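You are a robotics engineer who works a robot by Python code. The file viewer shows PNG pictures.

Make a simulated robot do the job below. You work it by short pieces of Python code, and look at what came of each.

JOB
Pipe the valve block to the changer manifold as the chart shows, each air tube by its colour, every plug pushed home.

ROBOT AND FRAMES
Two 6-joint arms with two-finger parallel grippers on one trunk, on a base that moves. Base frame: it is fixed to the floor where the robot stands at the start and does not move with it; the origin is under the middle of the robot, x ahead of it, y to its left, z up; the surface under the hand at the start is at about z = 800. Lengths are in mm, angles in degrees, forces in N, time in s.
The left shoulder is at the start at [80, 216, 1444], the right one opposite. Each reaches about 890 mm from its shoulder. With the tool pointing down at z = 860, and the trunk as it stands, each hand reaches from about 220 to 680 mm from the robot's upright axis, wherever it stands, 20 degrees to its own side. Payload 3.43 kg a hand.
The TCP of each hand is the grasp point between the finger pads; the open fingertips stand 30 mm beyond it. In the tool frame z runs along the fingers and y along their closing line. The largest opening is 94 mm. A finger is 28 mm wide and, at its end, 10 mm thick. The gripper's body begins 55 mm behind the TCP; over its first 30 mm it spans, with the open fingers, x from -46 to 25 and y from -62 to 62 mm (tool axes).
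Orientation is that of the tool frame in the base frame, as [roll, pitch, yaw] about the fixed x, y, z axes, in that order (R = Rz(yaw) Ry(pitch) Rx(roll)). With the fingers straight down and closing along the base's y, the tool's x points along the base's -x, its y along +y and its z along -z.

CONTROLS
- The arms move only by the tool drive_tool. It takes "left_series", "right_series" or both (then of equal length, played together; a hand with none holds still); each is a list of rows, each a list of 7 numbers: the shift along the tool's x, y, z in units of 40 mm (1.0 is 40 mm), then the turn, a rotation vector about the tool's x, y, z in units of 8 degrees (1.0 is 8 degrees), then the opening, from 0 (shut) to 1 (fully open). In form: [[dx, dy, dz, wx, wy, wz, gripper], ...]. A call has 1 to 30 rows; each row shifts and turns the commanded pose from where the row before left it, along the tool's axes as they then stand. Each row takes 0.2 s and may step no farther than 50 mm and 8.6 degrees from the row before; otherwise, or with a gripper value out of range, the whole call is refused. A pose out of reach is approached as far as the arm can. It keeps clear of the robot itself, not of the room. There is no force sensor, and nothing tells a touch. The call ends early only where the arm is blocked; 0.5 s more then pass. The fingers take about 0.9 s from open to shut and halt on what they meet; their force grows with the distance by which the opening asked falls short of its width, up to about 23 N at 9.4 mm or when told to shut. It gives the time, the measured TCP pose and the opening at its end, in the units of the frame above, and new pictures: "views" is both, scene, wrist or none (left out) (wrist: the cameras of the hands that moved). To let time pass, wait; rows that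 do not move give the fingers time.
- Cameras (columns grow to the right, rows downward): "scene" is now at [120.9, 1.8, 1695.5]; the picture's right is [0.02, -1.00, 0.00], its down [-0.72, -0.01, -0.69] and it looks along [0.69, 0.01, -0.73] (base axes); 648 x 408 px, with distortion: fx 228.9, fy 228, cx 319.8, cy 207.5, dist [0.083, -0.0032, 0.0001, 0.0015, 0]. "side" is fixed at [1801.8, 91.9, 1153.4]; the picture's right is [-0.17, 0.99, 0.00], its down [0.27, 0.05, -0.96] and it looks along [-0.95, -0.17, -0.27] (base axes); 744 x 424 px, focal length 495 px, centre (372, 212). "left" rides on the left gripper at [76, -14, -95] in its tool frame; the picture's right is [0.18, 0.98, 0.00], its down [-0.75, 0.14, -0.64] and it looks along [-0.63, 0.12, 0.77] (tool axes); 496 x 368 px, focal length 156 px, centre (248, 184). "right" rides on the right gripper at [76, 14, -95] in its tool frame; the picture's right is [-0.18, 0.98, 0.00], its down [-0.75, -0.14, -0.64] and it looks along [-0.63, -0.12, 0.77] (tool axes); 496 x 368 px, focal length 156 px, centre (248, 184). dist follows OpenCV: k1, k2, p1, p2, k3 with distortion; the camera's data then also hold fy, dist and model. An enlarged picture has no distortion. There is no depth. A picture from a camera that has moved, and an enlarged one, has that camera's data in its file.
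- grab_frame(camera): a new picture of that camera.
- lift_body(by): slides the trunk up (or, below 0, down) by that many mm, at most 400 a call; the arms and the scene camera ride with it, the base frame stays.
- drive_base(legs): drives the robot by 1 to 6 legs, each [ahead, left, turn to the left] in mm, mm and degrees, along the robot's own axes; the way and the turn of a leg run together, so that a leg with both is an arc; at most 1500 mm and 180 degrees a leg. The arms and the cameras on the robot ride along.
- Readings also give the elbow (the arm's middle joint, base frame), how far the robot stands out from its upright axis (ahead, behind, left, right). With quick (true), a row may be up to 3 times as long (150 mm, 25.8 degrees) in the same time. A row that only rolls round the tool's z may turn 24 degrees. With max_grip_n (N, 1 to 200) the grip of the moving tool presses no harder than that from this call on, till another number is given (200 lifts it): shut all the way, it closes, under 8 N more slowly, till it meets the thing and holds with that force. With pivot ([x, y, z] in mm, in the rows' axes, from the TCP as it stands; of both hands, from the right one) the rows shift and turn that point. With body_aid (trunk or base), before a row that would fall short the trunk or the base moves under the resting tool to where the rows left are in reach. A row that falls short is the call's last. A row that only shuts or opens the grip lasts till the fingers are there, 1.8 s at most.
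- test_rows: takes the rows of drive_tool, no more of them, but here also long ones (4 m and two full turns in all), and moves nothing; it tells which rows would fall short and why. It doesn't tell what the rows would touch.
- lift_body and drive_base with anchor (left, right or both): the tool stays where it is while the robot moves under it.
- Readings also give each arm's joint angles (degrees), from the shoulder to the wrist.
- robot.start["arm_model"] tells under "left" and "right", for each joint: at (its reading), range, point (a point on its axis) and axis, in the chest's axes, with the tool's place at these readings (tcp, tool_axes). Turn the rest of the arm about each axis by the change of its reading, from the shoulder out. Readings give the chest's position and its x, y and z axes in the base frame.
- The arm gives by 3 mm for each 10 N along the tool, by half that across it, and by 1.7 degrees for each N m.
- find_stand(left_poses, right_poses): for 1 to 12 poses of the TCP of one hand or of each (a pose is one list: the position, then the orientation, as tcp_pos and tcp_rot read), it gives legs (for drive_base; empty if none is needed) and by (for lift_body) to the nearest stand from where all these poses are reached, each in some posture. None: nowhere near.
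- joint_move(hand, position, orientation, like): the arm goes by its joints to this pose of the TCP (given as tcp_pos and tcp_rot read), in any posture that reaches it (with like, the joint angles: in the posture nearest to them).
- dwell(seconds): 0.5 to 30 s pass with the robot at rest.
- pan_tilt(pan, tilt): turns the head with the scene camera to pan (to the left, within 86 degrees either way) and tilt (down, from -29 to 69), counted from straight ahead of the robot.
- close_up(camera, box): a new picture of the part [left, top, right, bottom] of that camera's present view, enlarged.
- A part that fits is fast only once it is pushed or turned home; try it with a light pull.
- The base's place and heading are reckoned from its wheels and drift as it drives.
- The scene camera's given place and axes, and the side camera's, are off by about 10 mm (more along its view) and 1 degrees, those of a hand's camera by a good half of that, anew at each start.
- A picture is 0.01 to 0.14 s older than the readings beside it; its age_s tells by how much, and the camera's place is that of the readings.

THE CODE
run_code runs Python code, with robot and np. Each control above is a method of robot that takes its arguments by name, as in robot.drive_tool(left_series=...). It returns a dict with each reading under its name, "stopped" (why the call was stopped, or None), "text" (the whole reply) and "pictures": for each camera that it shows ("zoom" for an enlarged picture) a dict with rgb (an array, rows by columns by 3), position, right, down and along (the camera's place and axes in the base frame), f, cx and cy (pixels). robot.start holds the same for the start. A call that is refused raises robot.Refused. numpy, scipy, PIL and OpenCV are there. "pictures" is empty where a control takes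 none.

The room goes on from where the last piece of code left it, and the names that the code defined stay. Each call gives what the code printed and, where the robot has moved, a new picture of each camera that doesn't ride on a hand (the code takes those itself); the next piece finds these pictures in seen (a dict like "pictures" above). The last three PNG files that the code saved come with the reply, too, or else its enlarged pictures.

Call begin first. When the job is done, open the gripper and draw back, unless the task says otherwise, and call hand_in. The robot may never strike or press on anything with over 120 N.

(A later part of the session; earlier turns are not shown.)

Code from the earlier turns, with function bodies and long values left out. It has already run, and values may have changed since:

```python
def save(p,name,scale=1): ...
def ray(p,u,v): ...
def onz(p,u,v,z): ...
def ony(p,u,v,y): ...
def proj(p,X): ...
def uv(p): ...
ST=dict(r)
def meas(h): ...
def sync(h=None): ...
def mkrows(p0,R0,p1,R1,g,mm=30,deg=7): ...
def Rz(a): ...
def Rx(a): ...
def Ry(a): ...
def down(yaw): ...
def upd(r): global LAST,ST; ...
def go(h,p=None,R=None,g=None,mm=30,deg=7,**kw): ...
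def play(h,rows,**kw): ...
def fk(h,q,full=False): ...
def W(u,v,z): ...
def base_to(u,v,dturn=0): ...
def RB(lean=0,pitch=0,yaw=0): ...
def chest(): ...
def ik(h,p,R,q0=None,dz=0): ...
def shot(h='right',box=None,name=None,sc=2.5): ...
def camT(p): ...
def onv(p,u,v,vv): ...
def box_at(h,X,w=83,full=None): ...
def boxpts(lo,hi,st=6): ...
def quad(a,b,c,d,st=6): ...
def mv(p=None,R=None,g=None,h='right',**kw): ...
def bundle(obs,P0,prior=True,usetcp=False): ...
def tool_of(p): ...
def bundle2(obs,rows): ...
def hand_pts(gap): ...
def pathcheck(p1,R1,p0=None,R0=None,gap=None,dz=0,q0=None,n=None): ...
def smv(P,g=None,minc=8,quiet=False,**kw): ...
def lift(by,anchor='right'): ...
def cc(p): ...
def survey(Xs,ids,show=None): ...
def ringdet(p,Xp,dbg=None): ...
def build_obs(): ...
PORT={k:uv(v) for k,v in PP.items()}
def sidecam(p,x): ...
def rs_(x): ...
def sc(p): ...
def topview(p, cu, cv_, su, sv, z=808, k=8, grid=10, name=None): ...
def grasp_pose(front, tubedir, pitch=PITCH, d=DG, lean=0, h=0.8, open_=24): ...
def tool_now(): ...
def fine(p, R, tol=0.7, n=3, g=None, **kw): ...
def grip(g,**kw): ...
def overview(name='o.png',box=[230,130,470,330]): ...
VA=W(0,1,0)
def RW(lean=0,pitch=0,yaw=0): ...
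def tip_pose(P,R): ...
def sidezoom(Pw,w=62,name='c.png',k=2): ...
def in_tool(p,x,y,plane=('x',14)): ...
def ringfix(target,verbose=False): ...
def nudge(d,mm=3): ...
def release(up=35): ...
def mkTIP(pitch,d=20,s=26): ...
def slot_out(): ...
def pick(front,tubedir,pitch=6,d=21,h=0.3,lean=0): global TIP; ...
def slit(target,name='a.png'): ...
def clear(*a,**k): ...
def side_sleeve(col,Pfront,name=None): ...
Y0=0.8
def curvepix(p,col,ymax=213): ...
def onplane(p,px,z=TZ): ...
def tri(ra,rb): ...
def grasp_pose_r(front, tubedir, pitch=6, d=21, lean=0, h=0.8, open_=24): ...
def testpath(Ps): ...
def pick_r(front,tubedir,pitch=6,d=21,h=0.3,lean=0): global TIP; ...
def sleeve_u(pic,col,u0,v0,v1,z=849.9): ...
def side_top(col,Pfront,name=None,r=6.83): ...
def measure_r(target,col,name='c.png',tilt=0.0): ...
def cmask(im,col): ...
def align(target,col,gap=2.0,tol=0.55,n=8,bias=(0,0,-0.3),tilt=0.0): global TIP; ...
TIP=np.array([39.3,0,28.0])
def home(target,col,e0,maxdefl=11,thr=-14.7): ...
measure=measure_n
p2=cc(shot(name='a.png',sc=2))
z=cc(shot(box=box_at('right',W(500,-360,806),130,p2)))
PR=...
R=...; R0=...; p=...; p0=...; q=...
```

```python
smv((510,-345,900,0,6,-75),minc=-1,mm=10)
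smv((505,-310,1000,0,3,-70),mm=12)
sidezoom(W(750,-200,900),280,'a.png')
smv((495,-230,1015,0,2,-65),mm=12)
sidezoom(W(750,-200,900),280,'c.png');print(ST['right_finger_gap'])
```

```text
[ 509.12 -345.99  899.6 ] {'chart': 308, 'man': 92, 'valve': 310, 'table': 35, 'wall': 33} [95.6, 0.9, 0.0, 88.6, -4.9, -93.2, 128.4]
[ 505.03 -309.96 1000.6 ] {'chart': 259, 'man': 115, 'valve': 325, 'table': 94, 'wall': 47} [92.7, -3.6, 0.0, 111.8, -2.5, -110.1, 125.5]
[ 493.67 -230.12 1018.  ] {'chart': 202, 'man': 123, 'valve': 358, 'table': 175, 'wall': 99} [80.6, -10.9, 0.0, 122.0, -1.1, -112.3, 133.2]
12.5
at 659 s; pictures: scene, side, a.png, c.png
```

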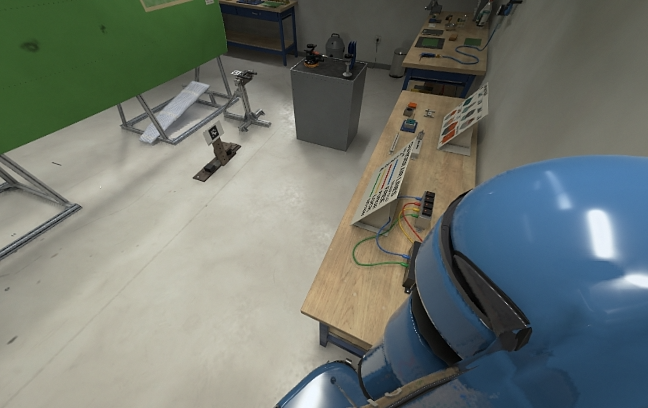

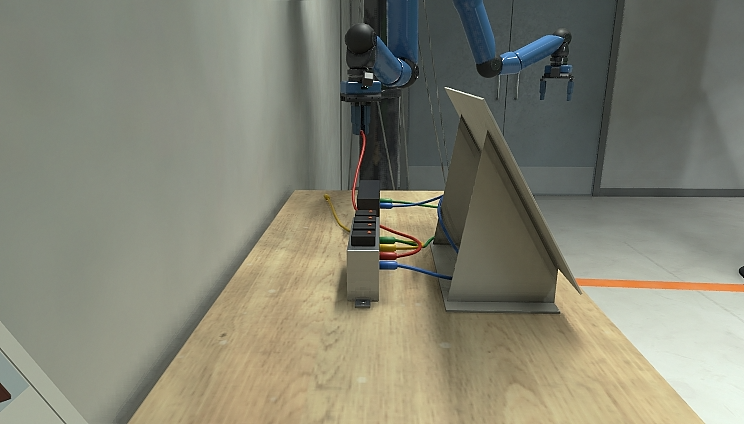

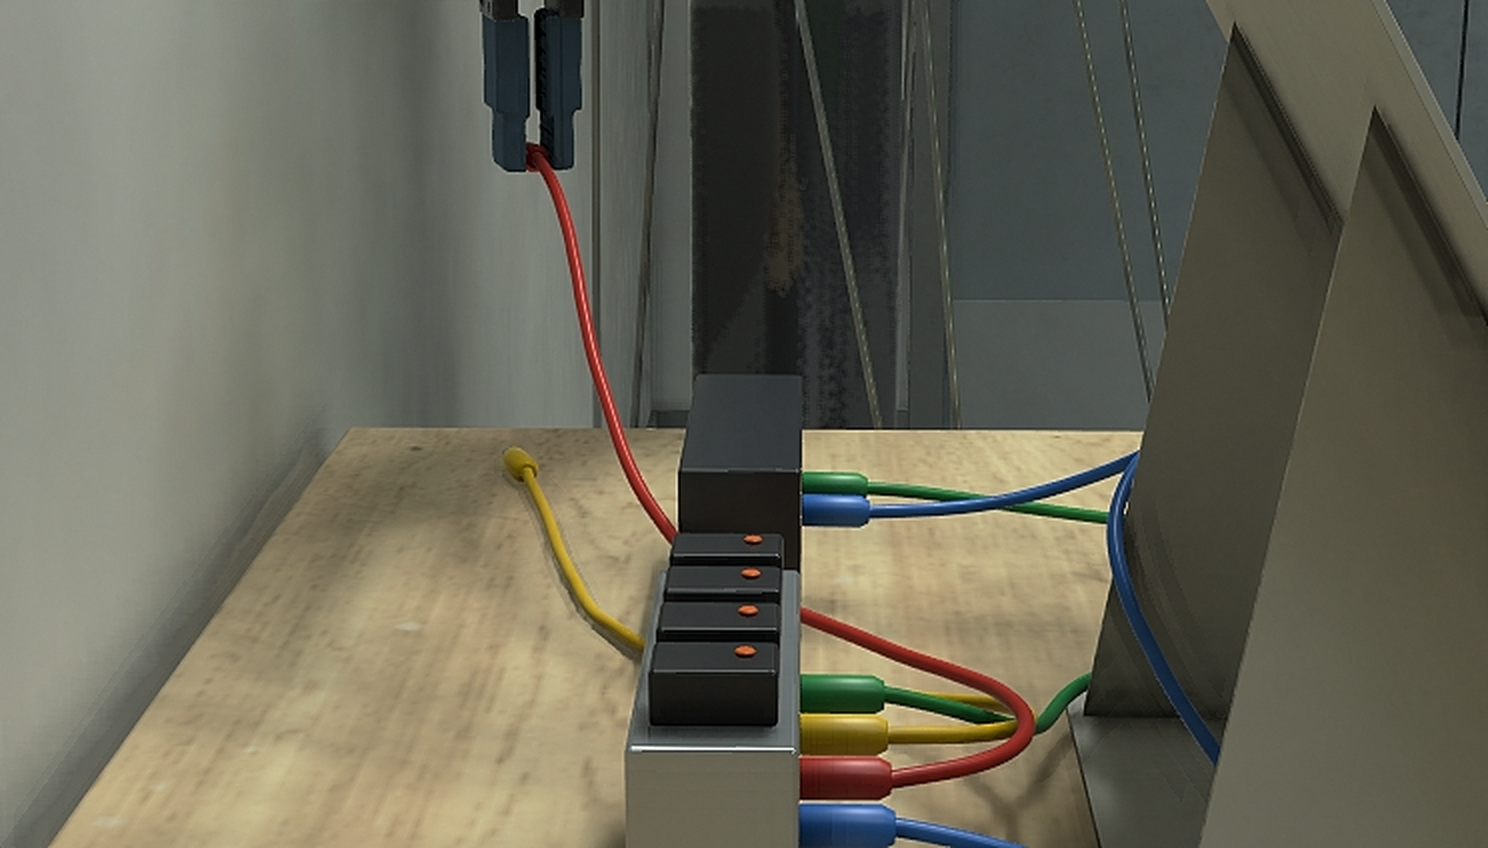

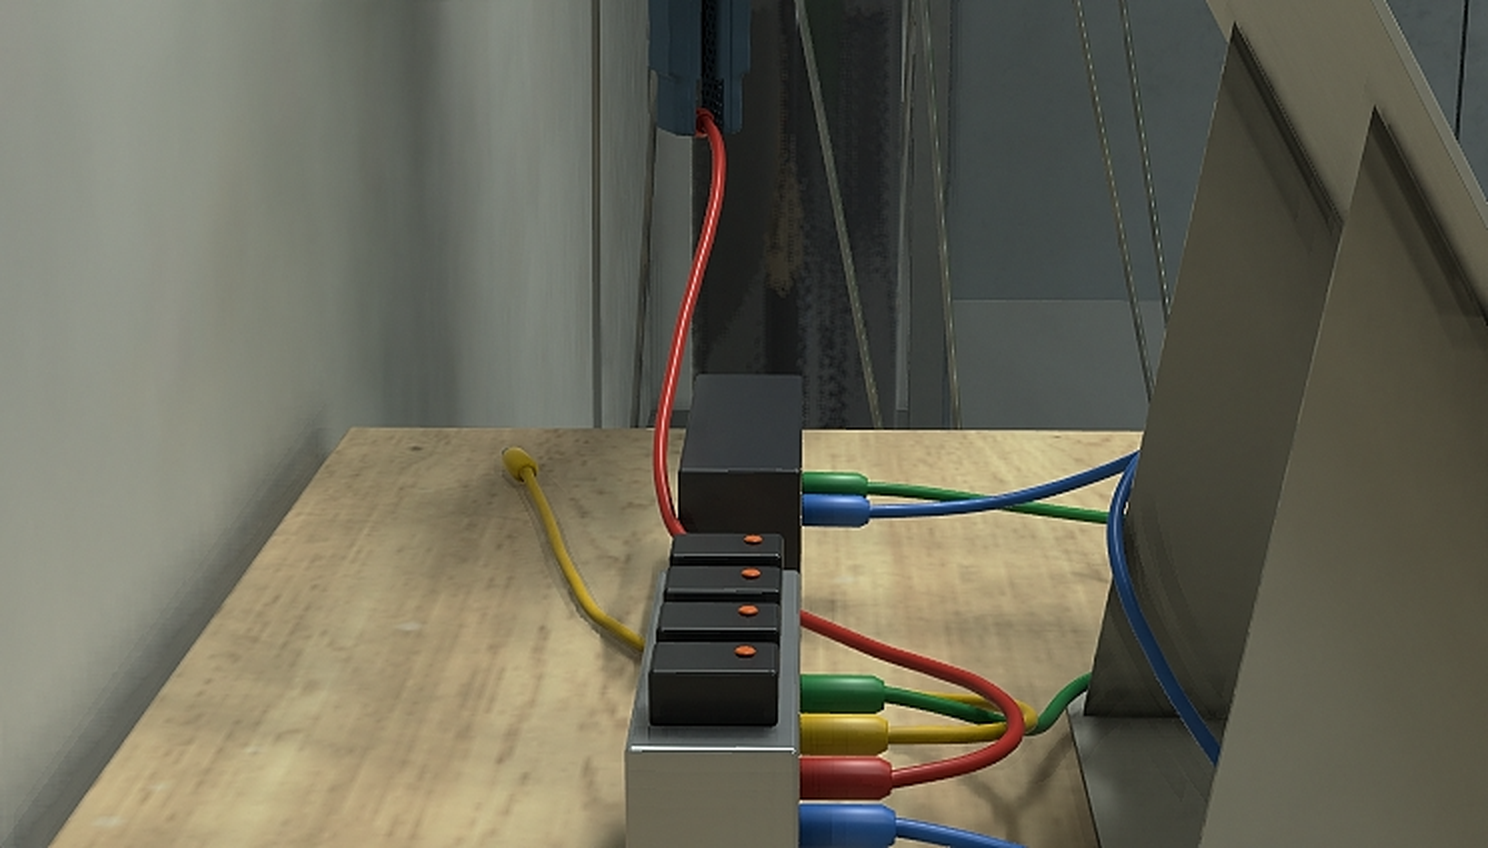

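```python
smv((575,-240,1012,0,0,-68),mm=12)
smv((655,-230,1012,0,-2,-70),mm=12)
sidezoom(W(750,-200,900),280,'c.png')
overview('o.png',[330,170,450,280])
p2=cc(shot(name='a.png',sc=2))
```

```text
[ 577.08 -240.36 1009.7 ] {'chart': 166, 'man': 96, 'valve': 307, 'table': 182, 'wall': 142} [77.9, 0.8, 0.0, 108.6, 0.1, -109.4, 138.7]
[ 653.   -230.83 1014.1 ] {'chart': 145, 'man': 94, 'valve': 252, 'table': 181, 'wall': 144} [73.8, 10.8, 0.0, 97.0, 1.1, -105.9, 145.6]
at 663 s; pictures: scene, side, c.png, o.png, a.png
```

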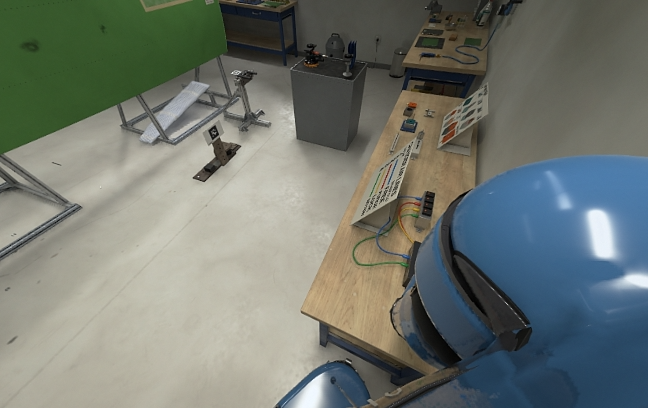

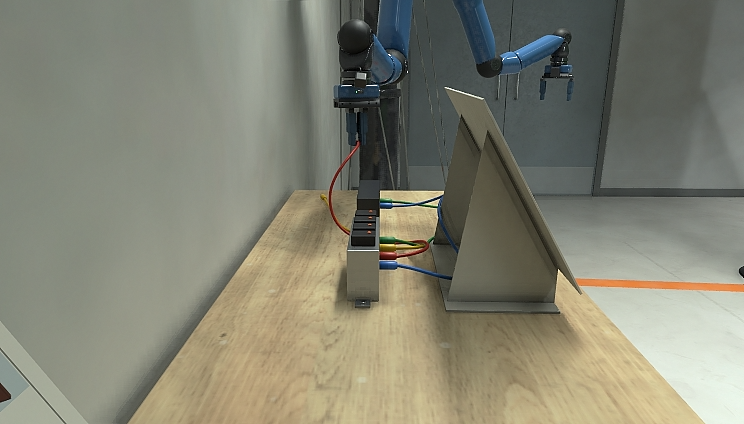

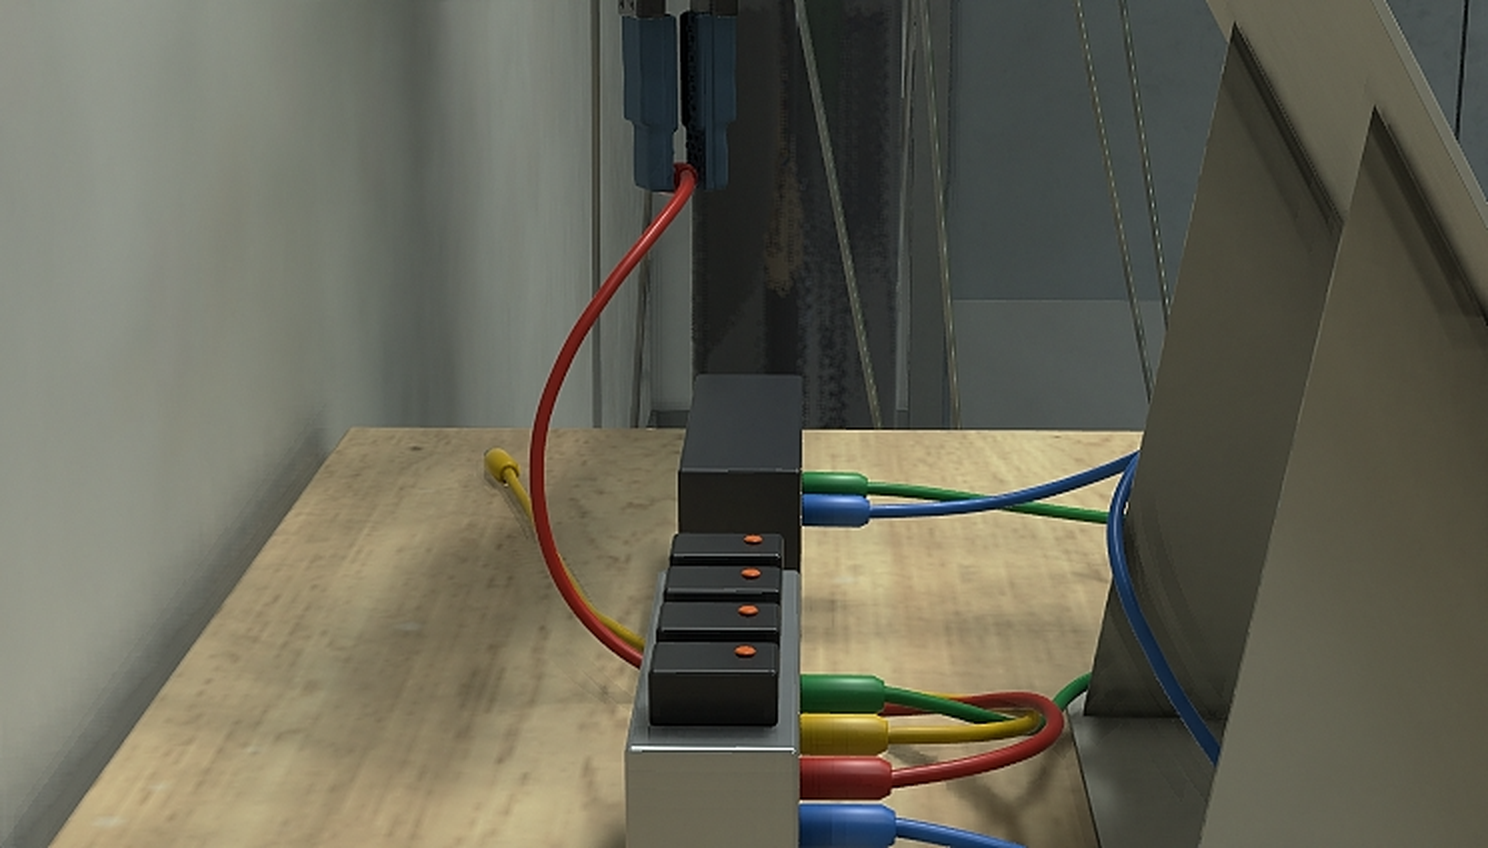

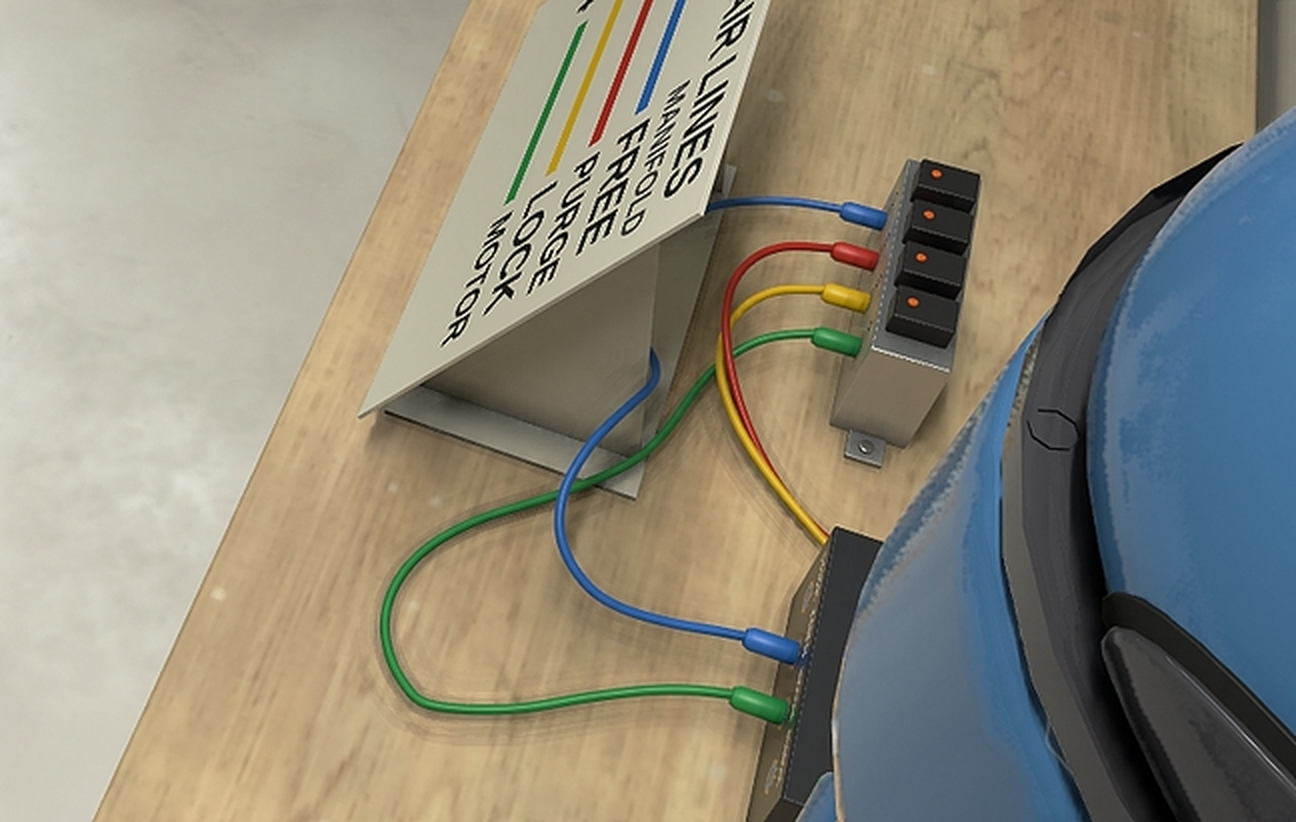

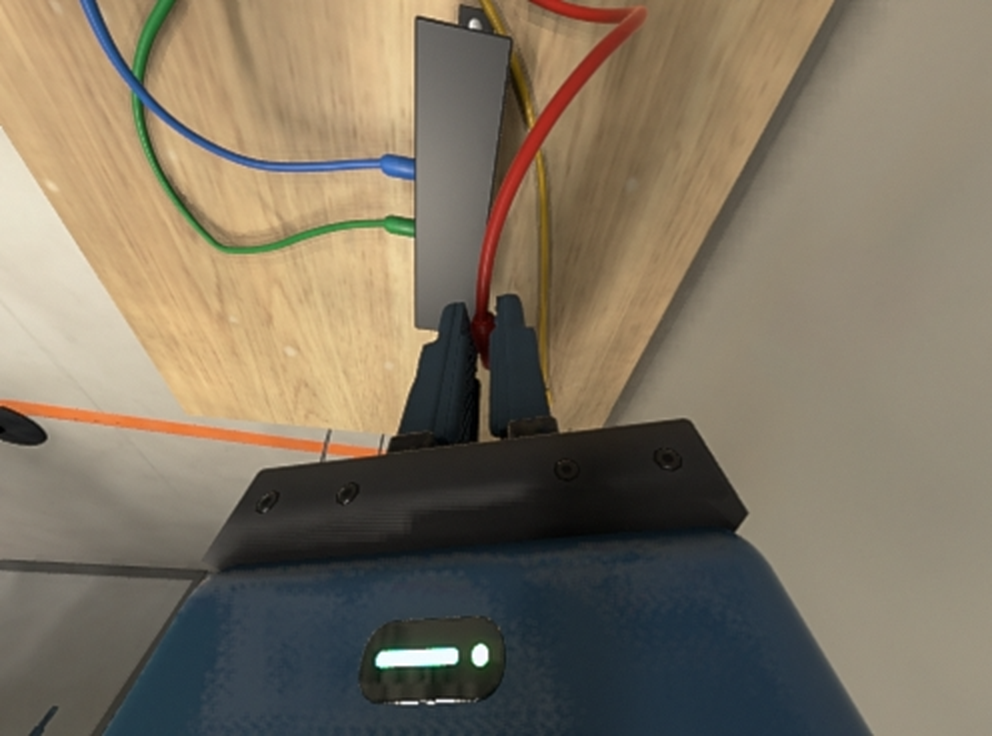

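```python
smv((650,-160,1025,0,-2,-66),mm=12)
sidezoom(W(750,-200,900),280,'a.png')
smv((605,-90,1025,0,0,-55),mm=12)
sidezoom(W(750,-200,900),280,'c.png')
p2=cc(shot(name='b.png',sc=2))
```

```text
[ 647.85 -158.72 1022.8 ] {'chart': 68, 'man': 103, 'valve': 257, 'table': 190, 'wall': 185} [64.3, 9.0, 0.0, 101.1, 1.2, -108.6, 151.5]
[ 607.21  -91.09 1025.4 ] {'chart': 33, 'man': 109, 'valve': 277, 'table': 194, 'wall': 245} [53.6, 3.4, 0.0, 108.5, -0.2, -111.7, 150.4]
at 667 s; pictures: scene, side, a.png, c.png, b.png
```

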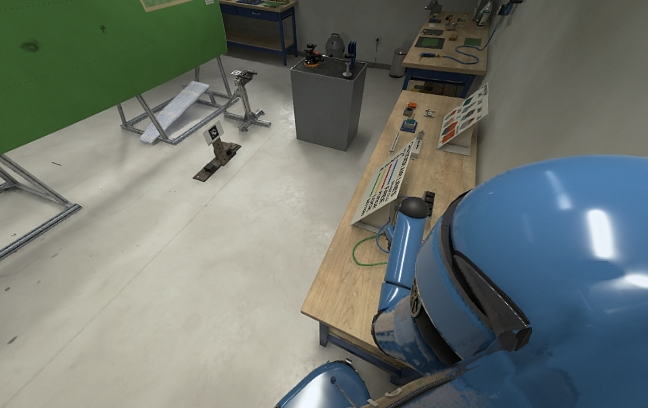

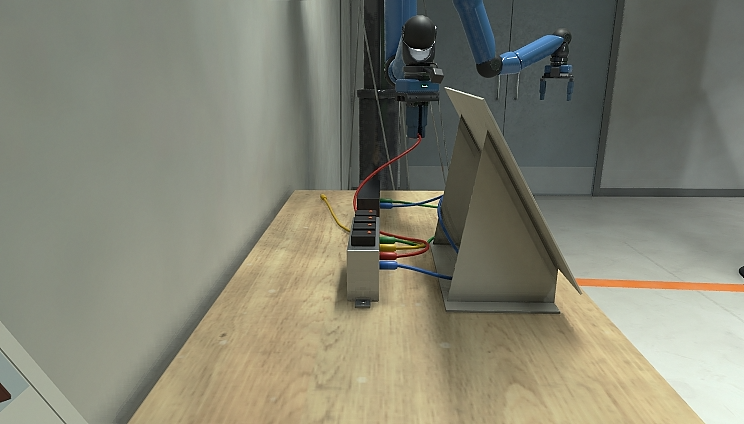

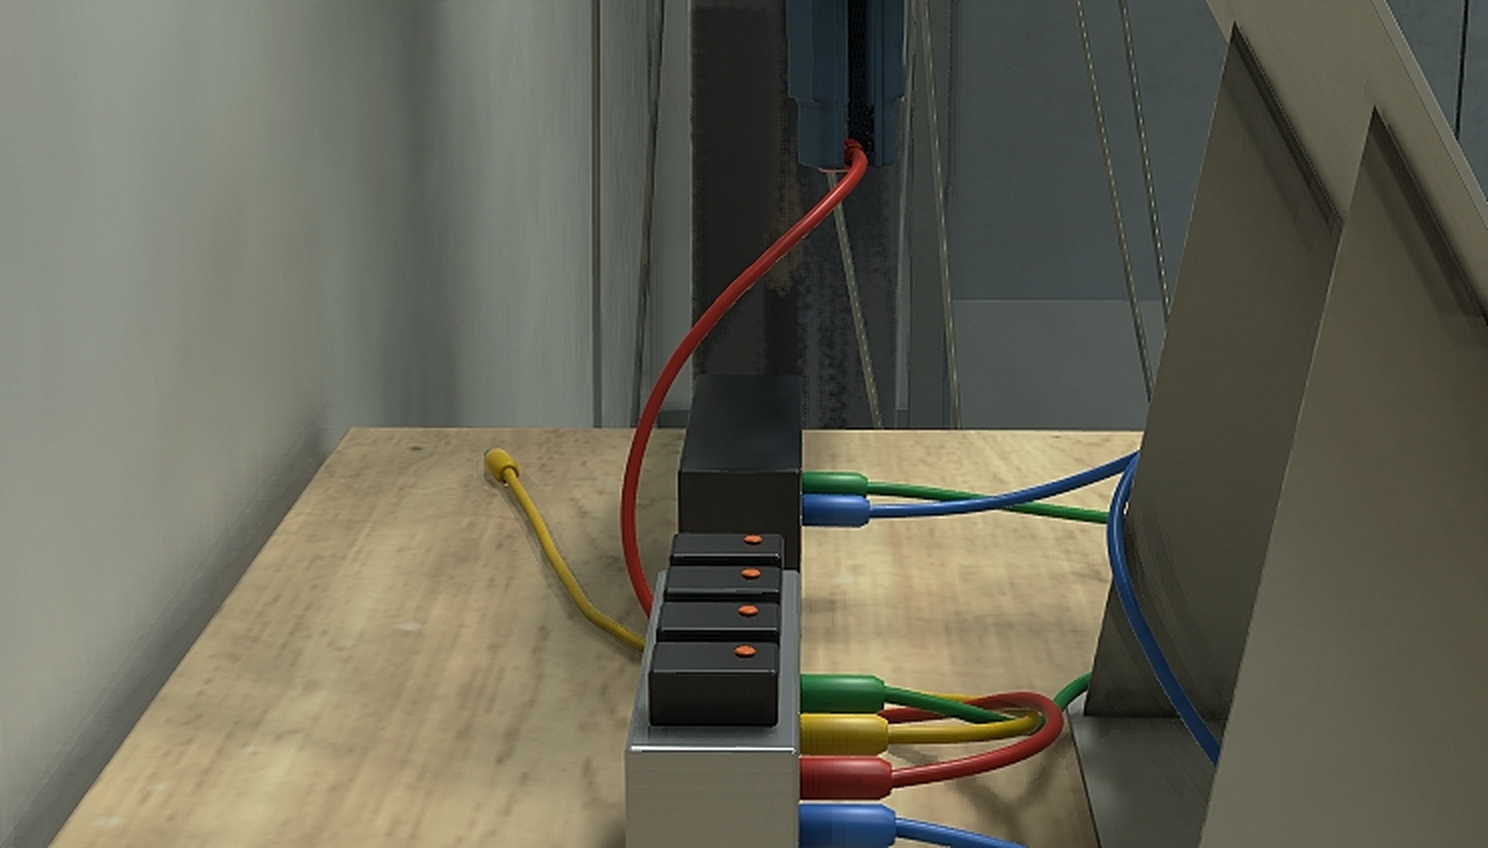

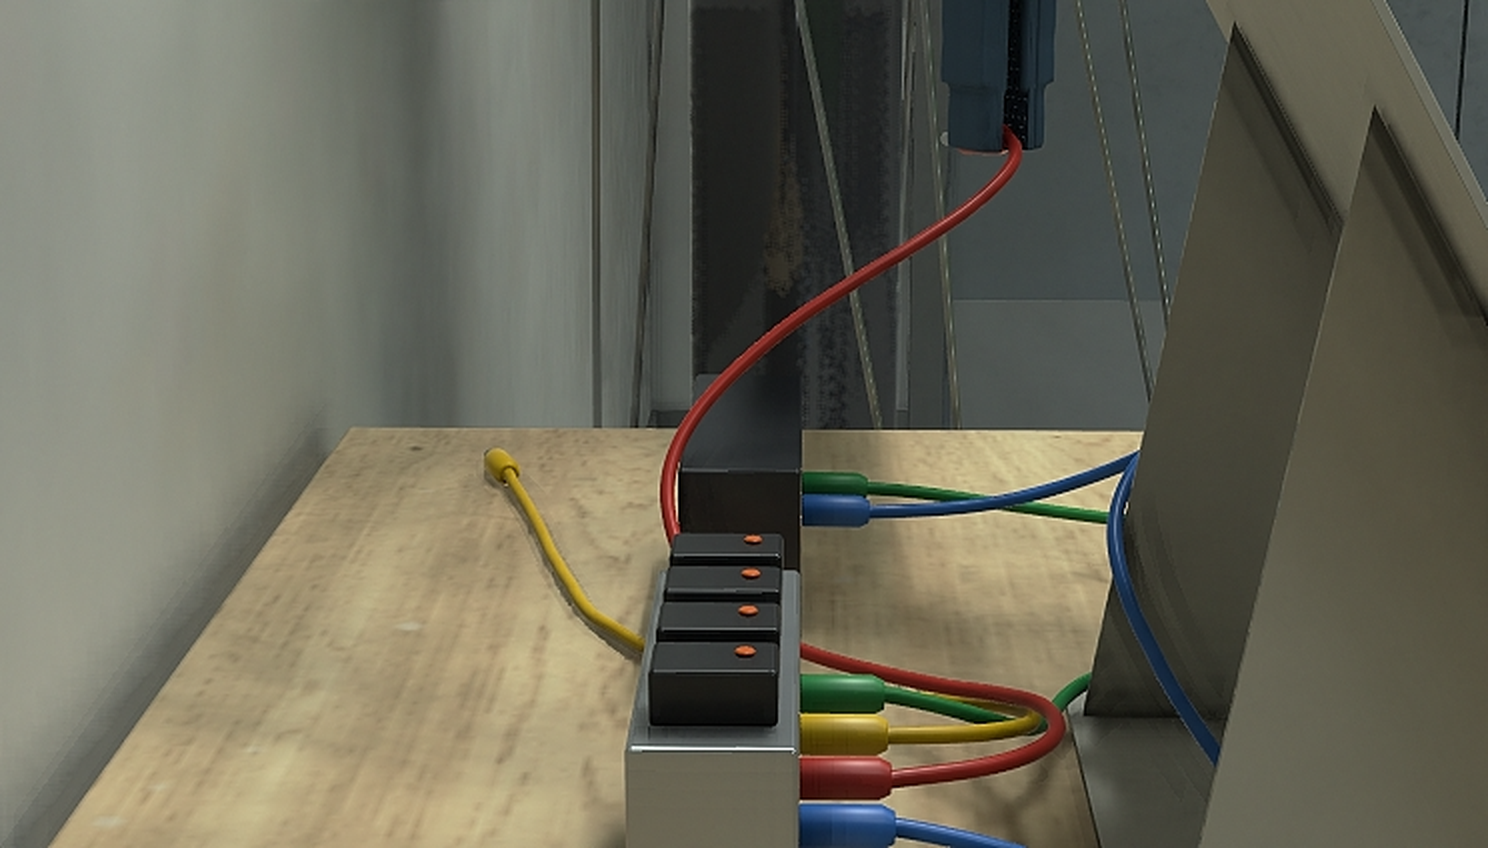

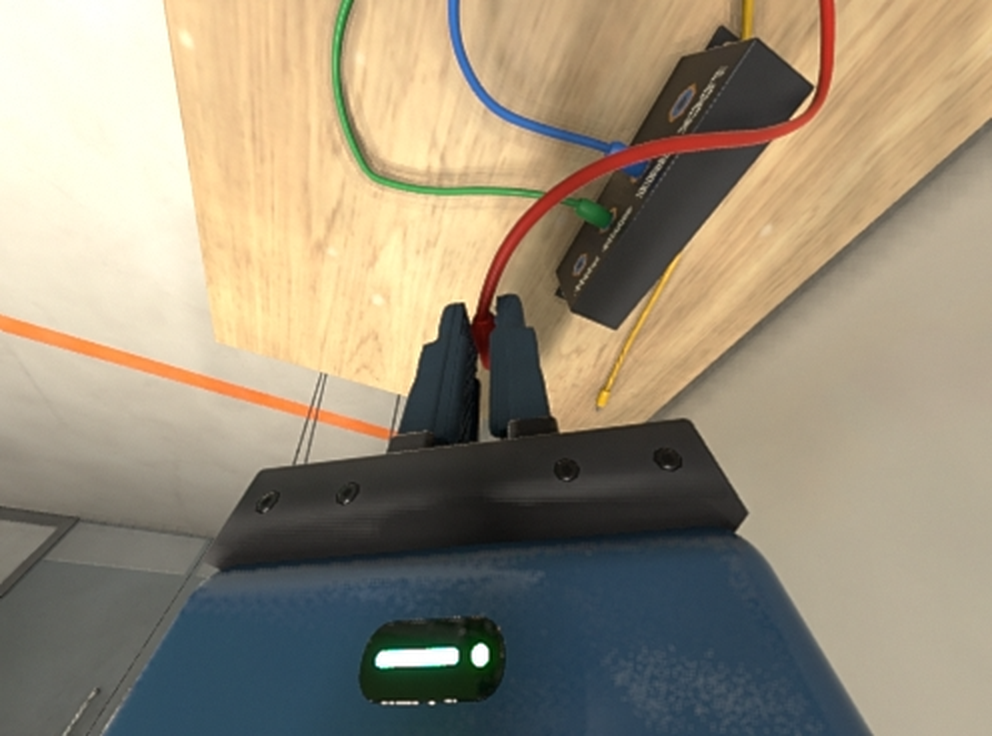

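```python
smv((585,-20,1022,0,0,-38),mm=10)
sidezoom(W(750,-150,900),280,'a.png')
smv((560,55,1010,0,0,-35),mm=10)
sidezoom(W(750,-150,900),280,'c.png')
overview('o.png',[330,170,450,280]);print(ST['right_finger_gap'])
```

```text
[ 586.03  -20.58 1021.4 ] {'chart': 49, 'man': 147, 'valve': 330, 'table': 192, 'wall': 260} [42.1, 2.1, 0.0, 109.4, 0.0, -111.4, 144.9]
  pose error [1.96 1.33 3.  ] 0.3
[ 562.14   56.01 1013.  ] {'chart': 103, 'man': 190, 'valve': 368, 'table': 180, 'wall': 260} [29.5, 3.0, 0.0, 106.7, 0.1, -109.8, 155.0]
12.5
at 671 s; pictures: scene, side, a.png, c.png, o.png
```

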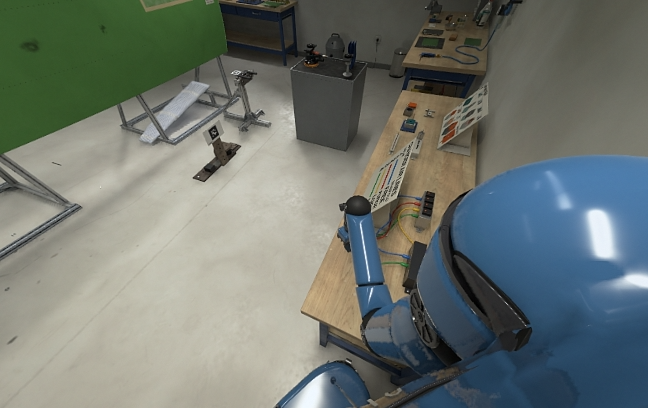

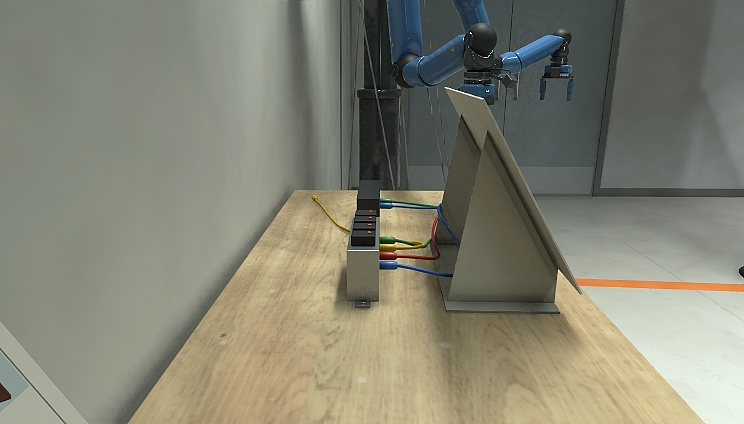

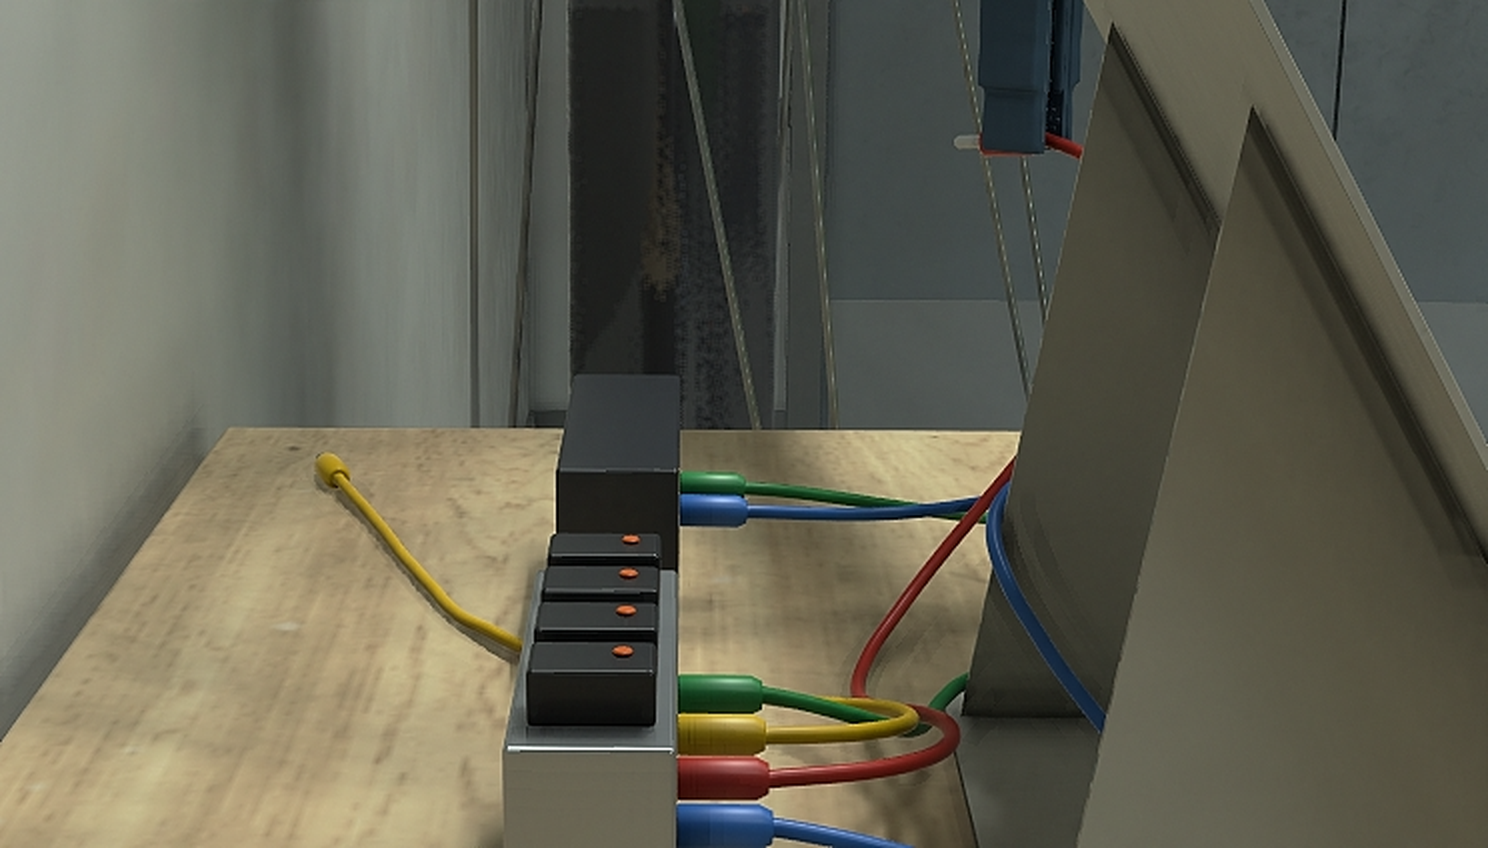

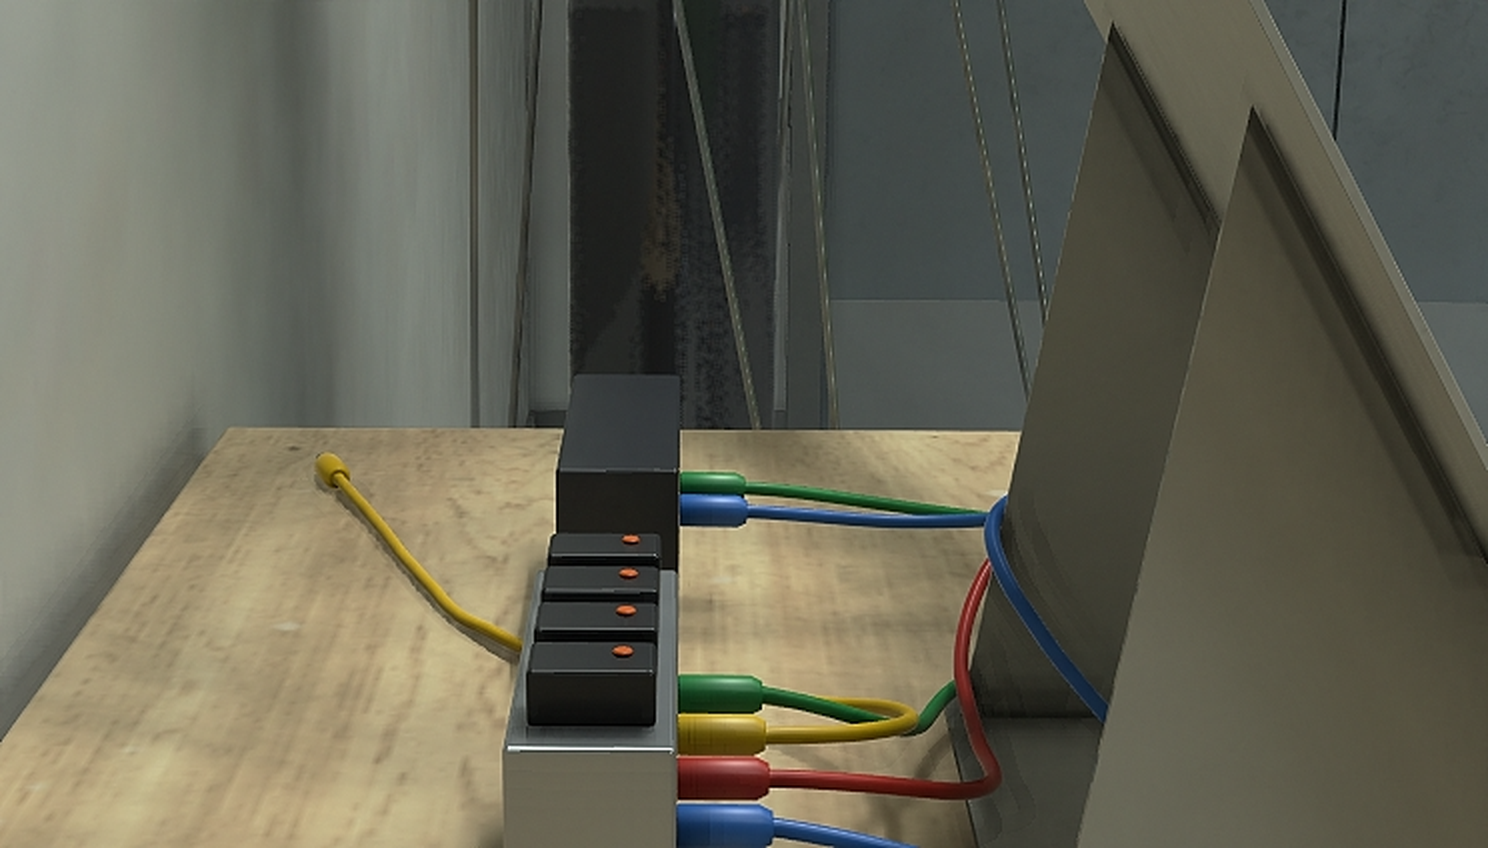

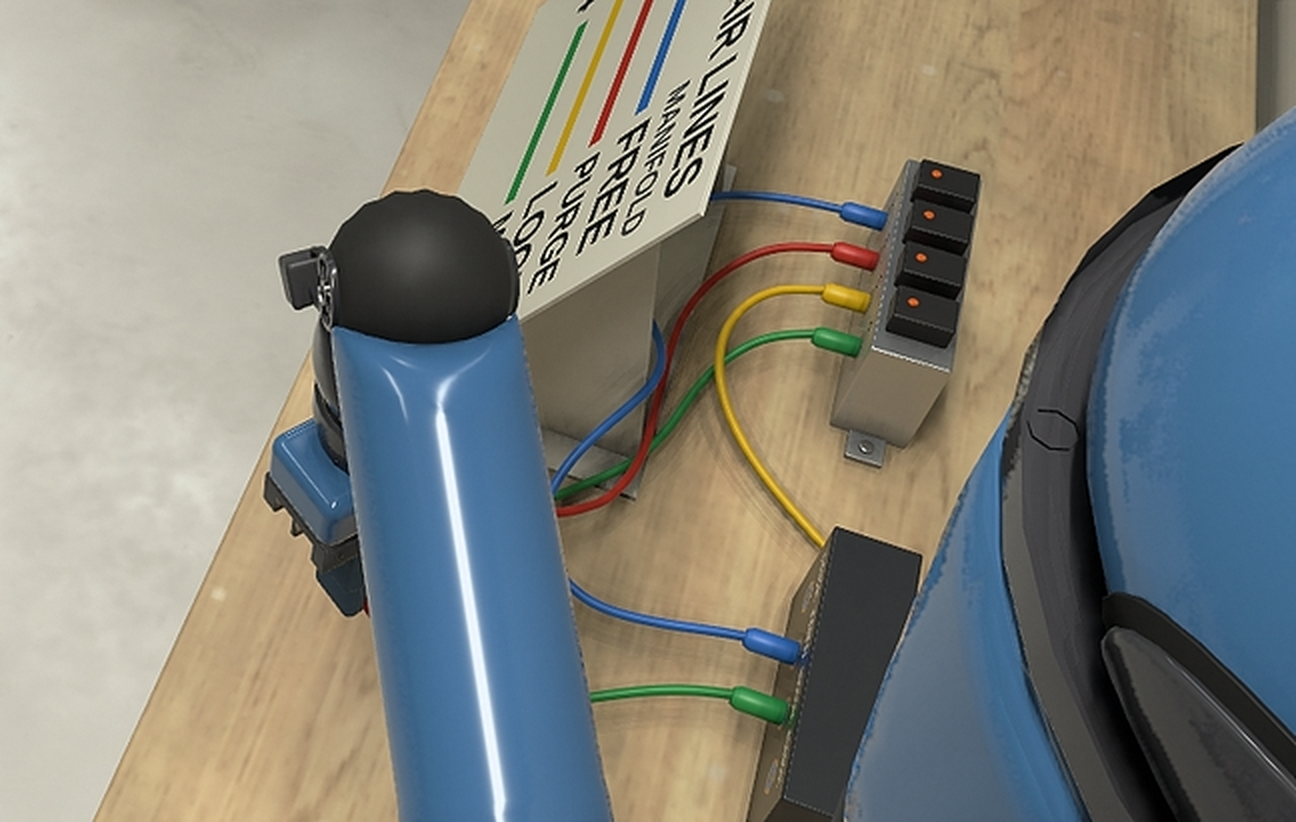

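```python
smv((555,5,945,0,6,-25),mm=12)
smv((575,-60,895,0,6,-8),mm=12)
R=RB(0,6,0);p=tip_pose(PORT['m0']+[0,18,0],R);smv((*uv(p),R),mm=8)
p2=cc(shot(name='b.png',sc=2))
e,t=measure('m0','red')
```

```text
pose error [-0.86 -1.59 -4.3 ] 0.1
[553.91   3.56 940.7 ] {'chart': 119, 'man': 164, 'valve': 358, 'table': 114, 'wall': 260} [33.9, -0.4, 0.0, 97.5, -4.0, -101.7, 139.5]
[575.26 -59.9  894.8 ] {'chart': 110, 'man': 98, 'valve': 300, 'table': 64, 'wall': 259} [44.3, -1.0, 0.0, 89.8, -5.6, -91.0, 112.7]
[ 616.34 -118.69  875.5 ] {'chart': 89, 'man': 42, 'valve': 243, 'table': 44, 'wall': 259} [54.5, 4.0, 0.0, 80.6, -6.0, -85.4, 95.0]
tip-port [ 0.45 19.9   1.58] rings ['m3'] ey -0.03 dia 13.4 tip in tool [-36.42   0.74  28.15] tool [ 615.05 -118.34  875.65]
at 677 s; pictures: scene, side, b.png, c.png
```

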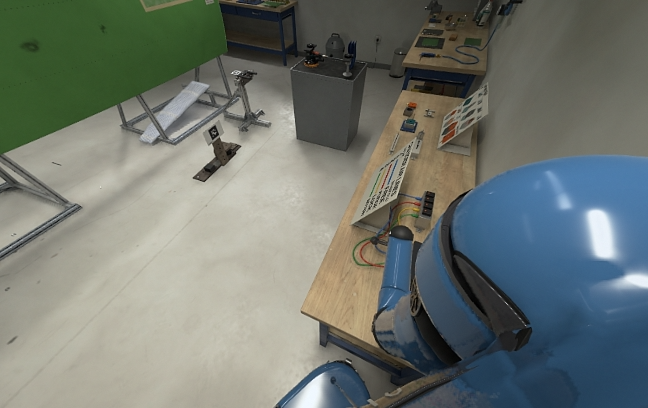

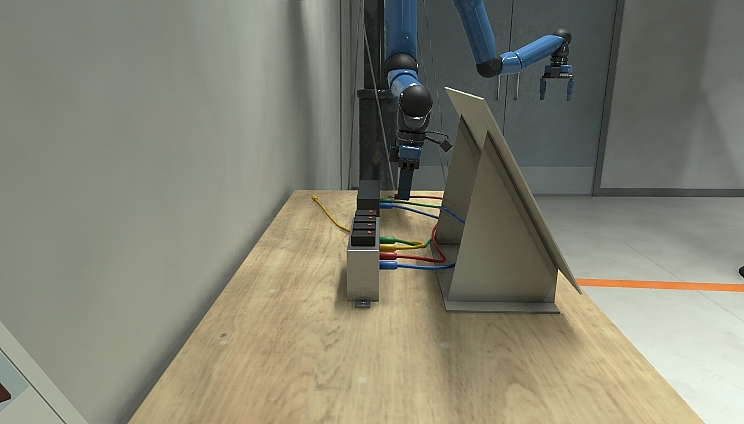

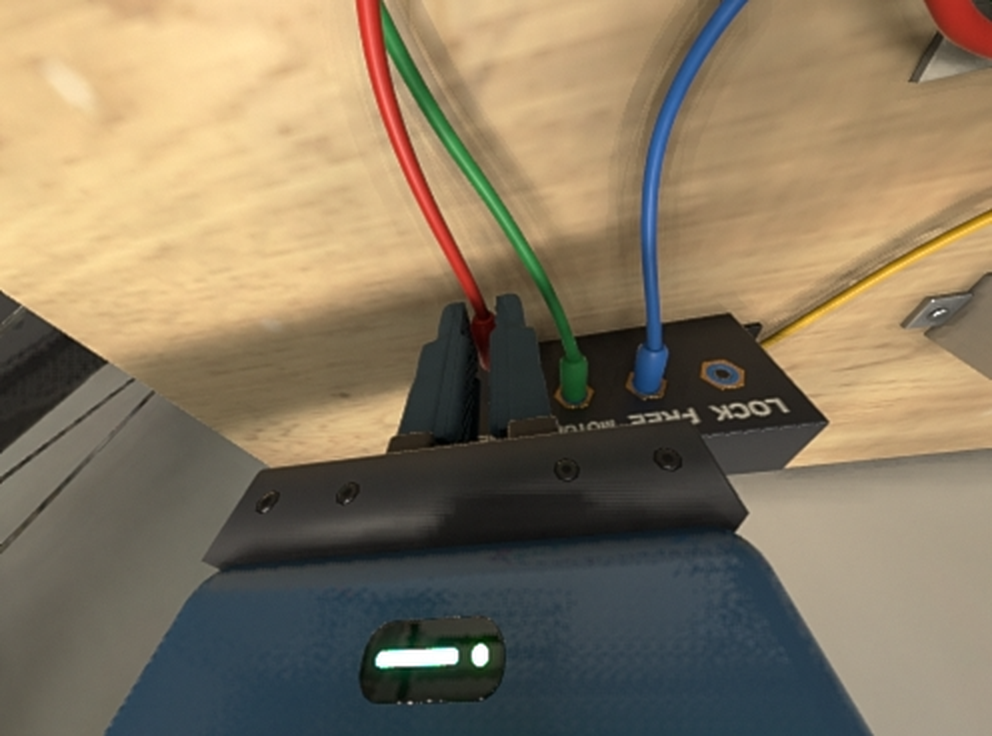

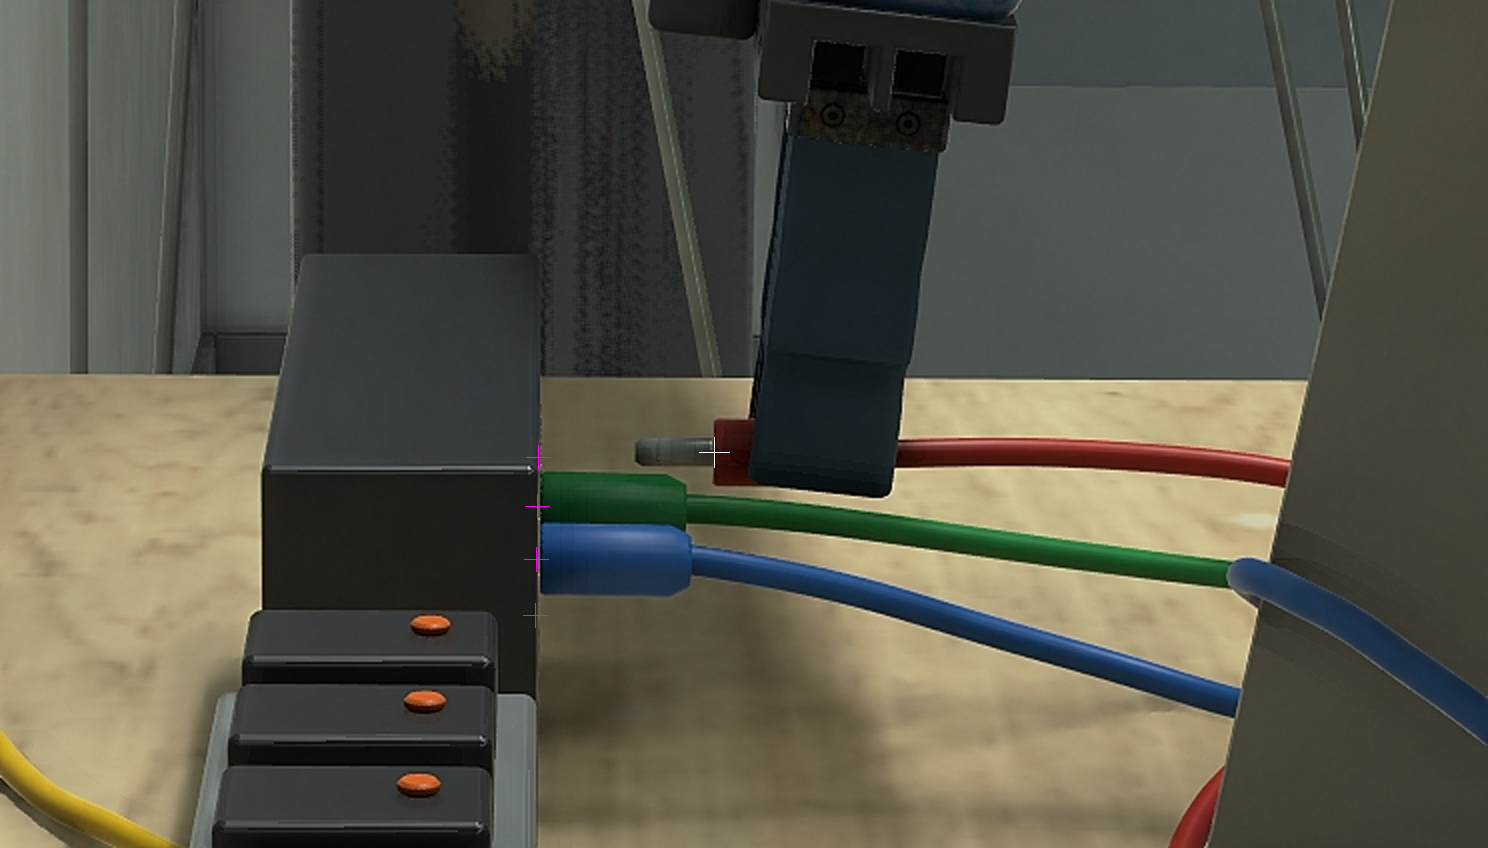

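```python
REFS=[('m1','green'),('m2','blue')]
def measure_t(target,col,name='c.png',tilt=0.0):
    full=cc(shot());es=[]
    for key,c in REFS:
        try:
            z=cc(shot(box=box_at('right',W(*(PORT[key]+[0,14,0])),83,full)))
            ub,wb=sleeve_u(z,c,PORT[key][0],-167,-160);es.append((round(PORT[key][0]-ub,2),round(wb,1)))
        except Exception as ex: es.append((0,0))
    pt,Rt=full['tool']
    good=[a for a,w in es if 12.3<w<17.5];ey=good[0] if good else -0.2
    front=pt+Rt@TIP+16*VA
    zz,pix,hgt=side_top(col,front,name,r=6.75)
    o,d=ray(zz,*pix);n=Rt[:,1];F=o+d*(((pt+n*(Y0+ey))-o)@n)/(d@n)
    tip=F-16*VA+np.array([0,0,16*np.sin(np.radians(tilt))]);err=uv(tip)-PORT[target]
    print('tip-port',err,'refs',es,'dia',round(hgt,1),'tip in tool',Rt.T@(tip-pt),'tool',uv(pt))
    return err,Rt.T@(tip-pt)
measure=measure_t
e,t=measure('m0','red');TIP=np.array([t[0],0,t[2]])
nudge([0,-10,-1])
e,t=measure('m0','red')
z=cc(shot(box=[200,130,380,265]))
topview(z,665,-160,130,70,z=849.9,k=9,grid=10,name='t.png');
```

```text
tip-port [ 0.58 19.88  1.55] refs [(np.float64(0.1), np.float64(14.4)), (np.float64(0.35), np.float64(15.7))] dia 13.4 tip in tool [-36.43   0.87  28.18] tool [ 615.05 -118.34  875.65]
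tip-port [-0.73  9.82  0.25] refs [(np.float64(-0.1), np.float64(14.4)), (np.float64(-0.05), np.float64(15.9))] dia 10.4 tip in tool [-36.79   0.68  29.32] tool [ 613.95 -127.92  875.43]
at 678 s; pictures: scene, side, c.png, t.png
```

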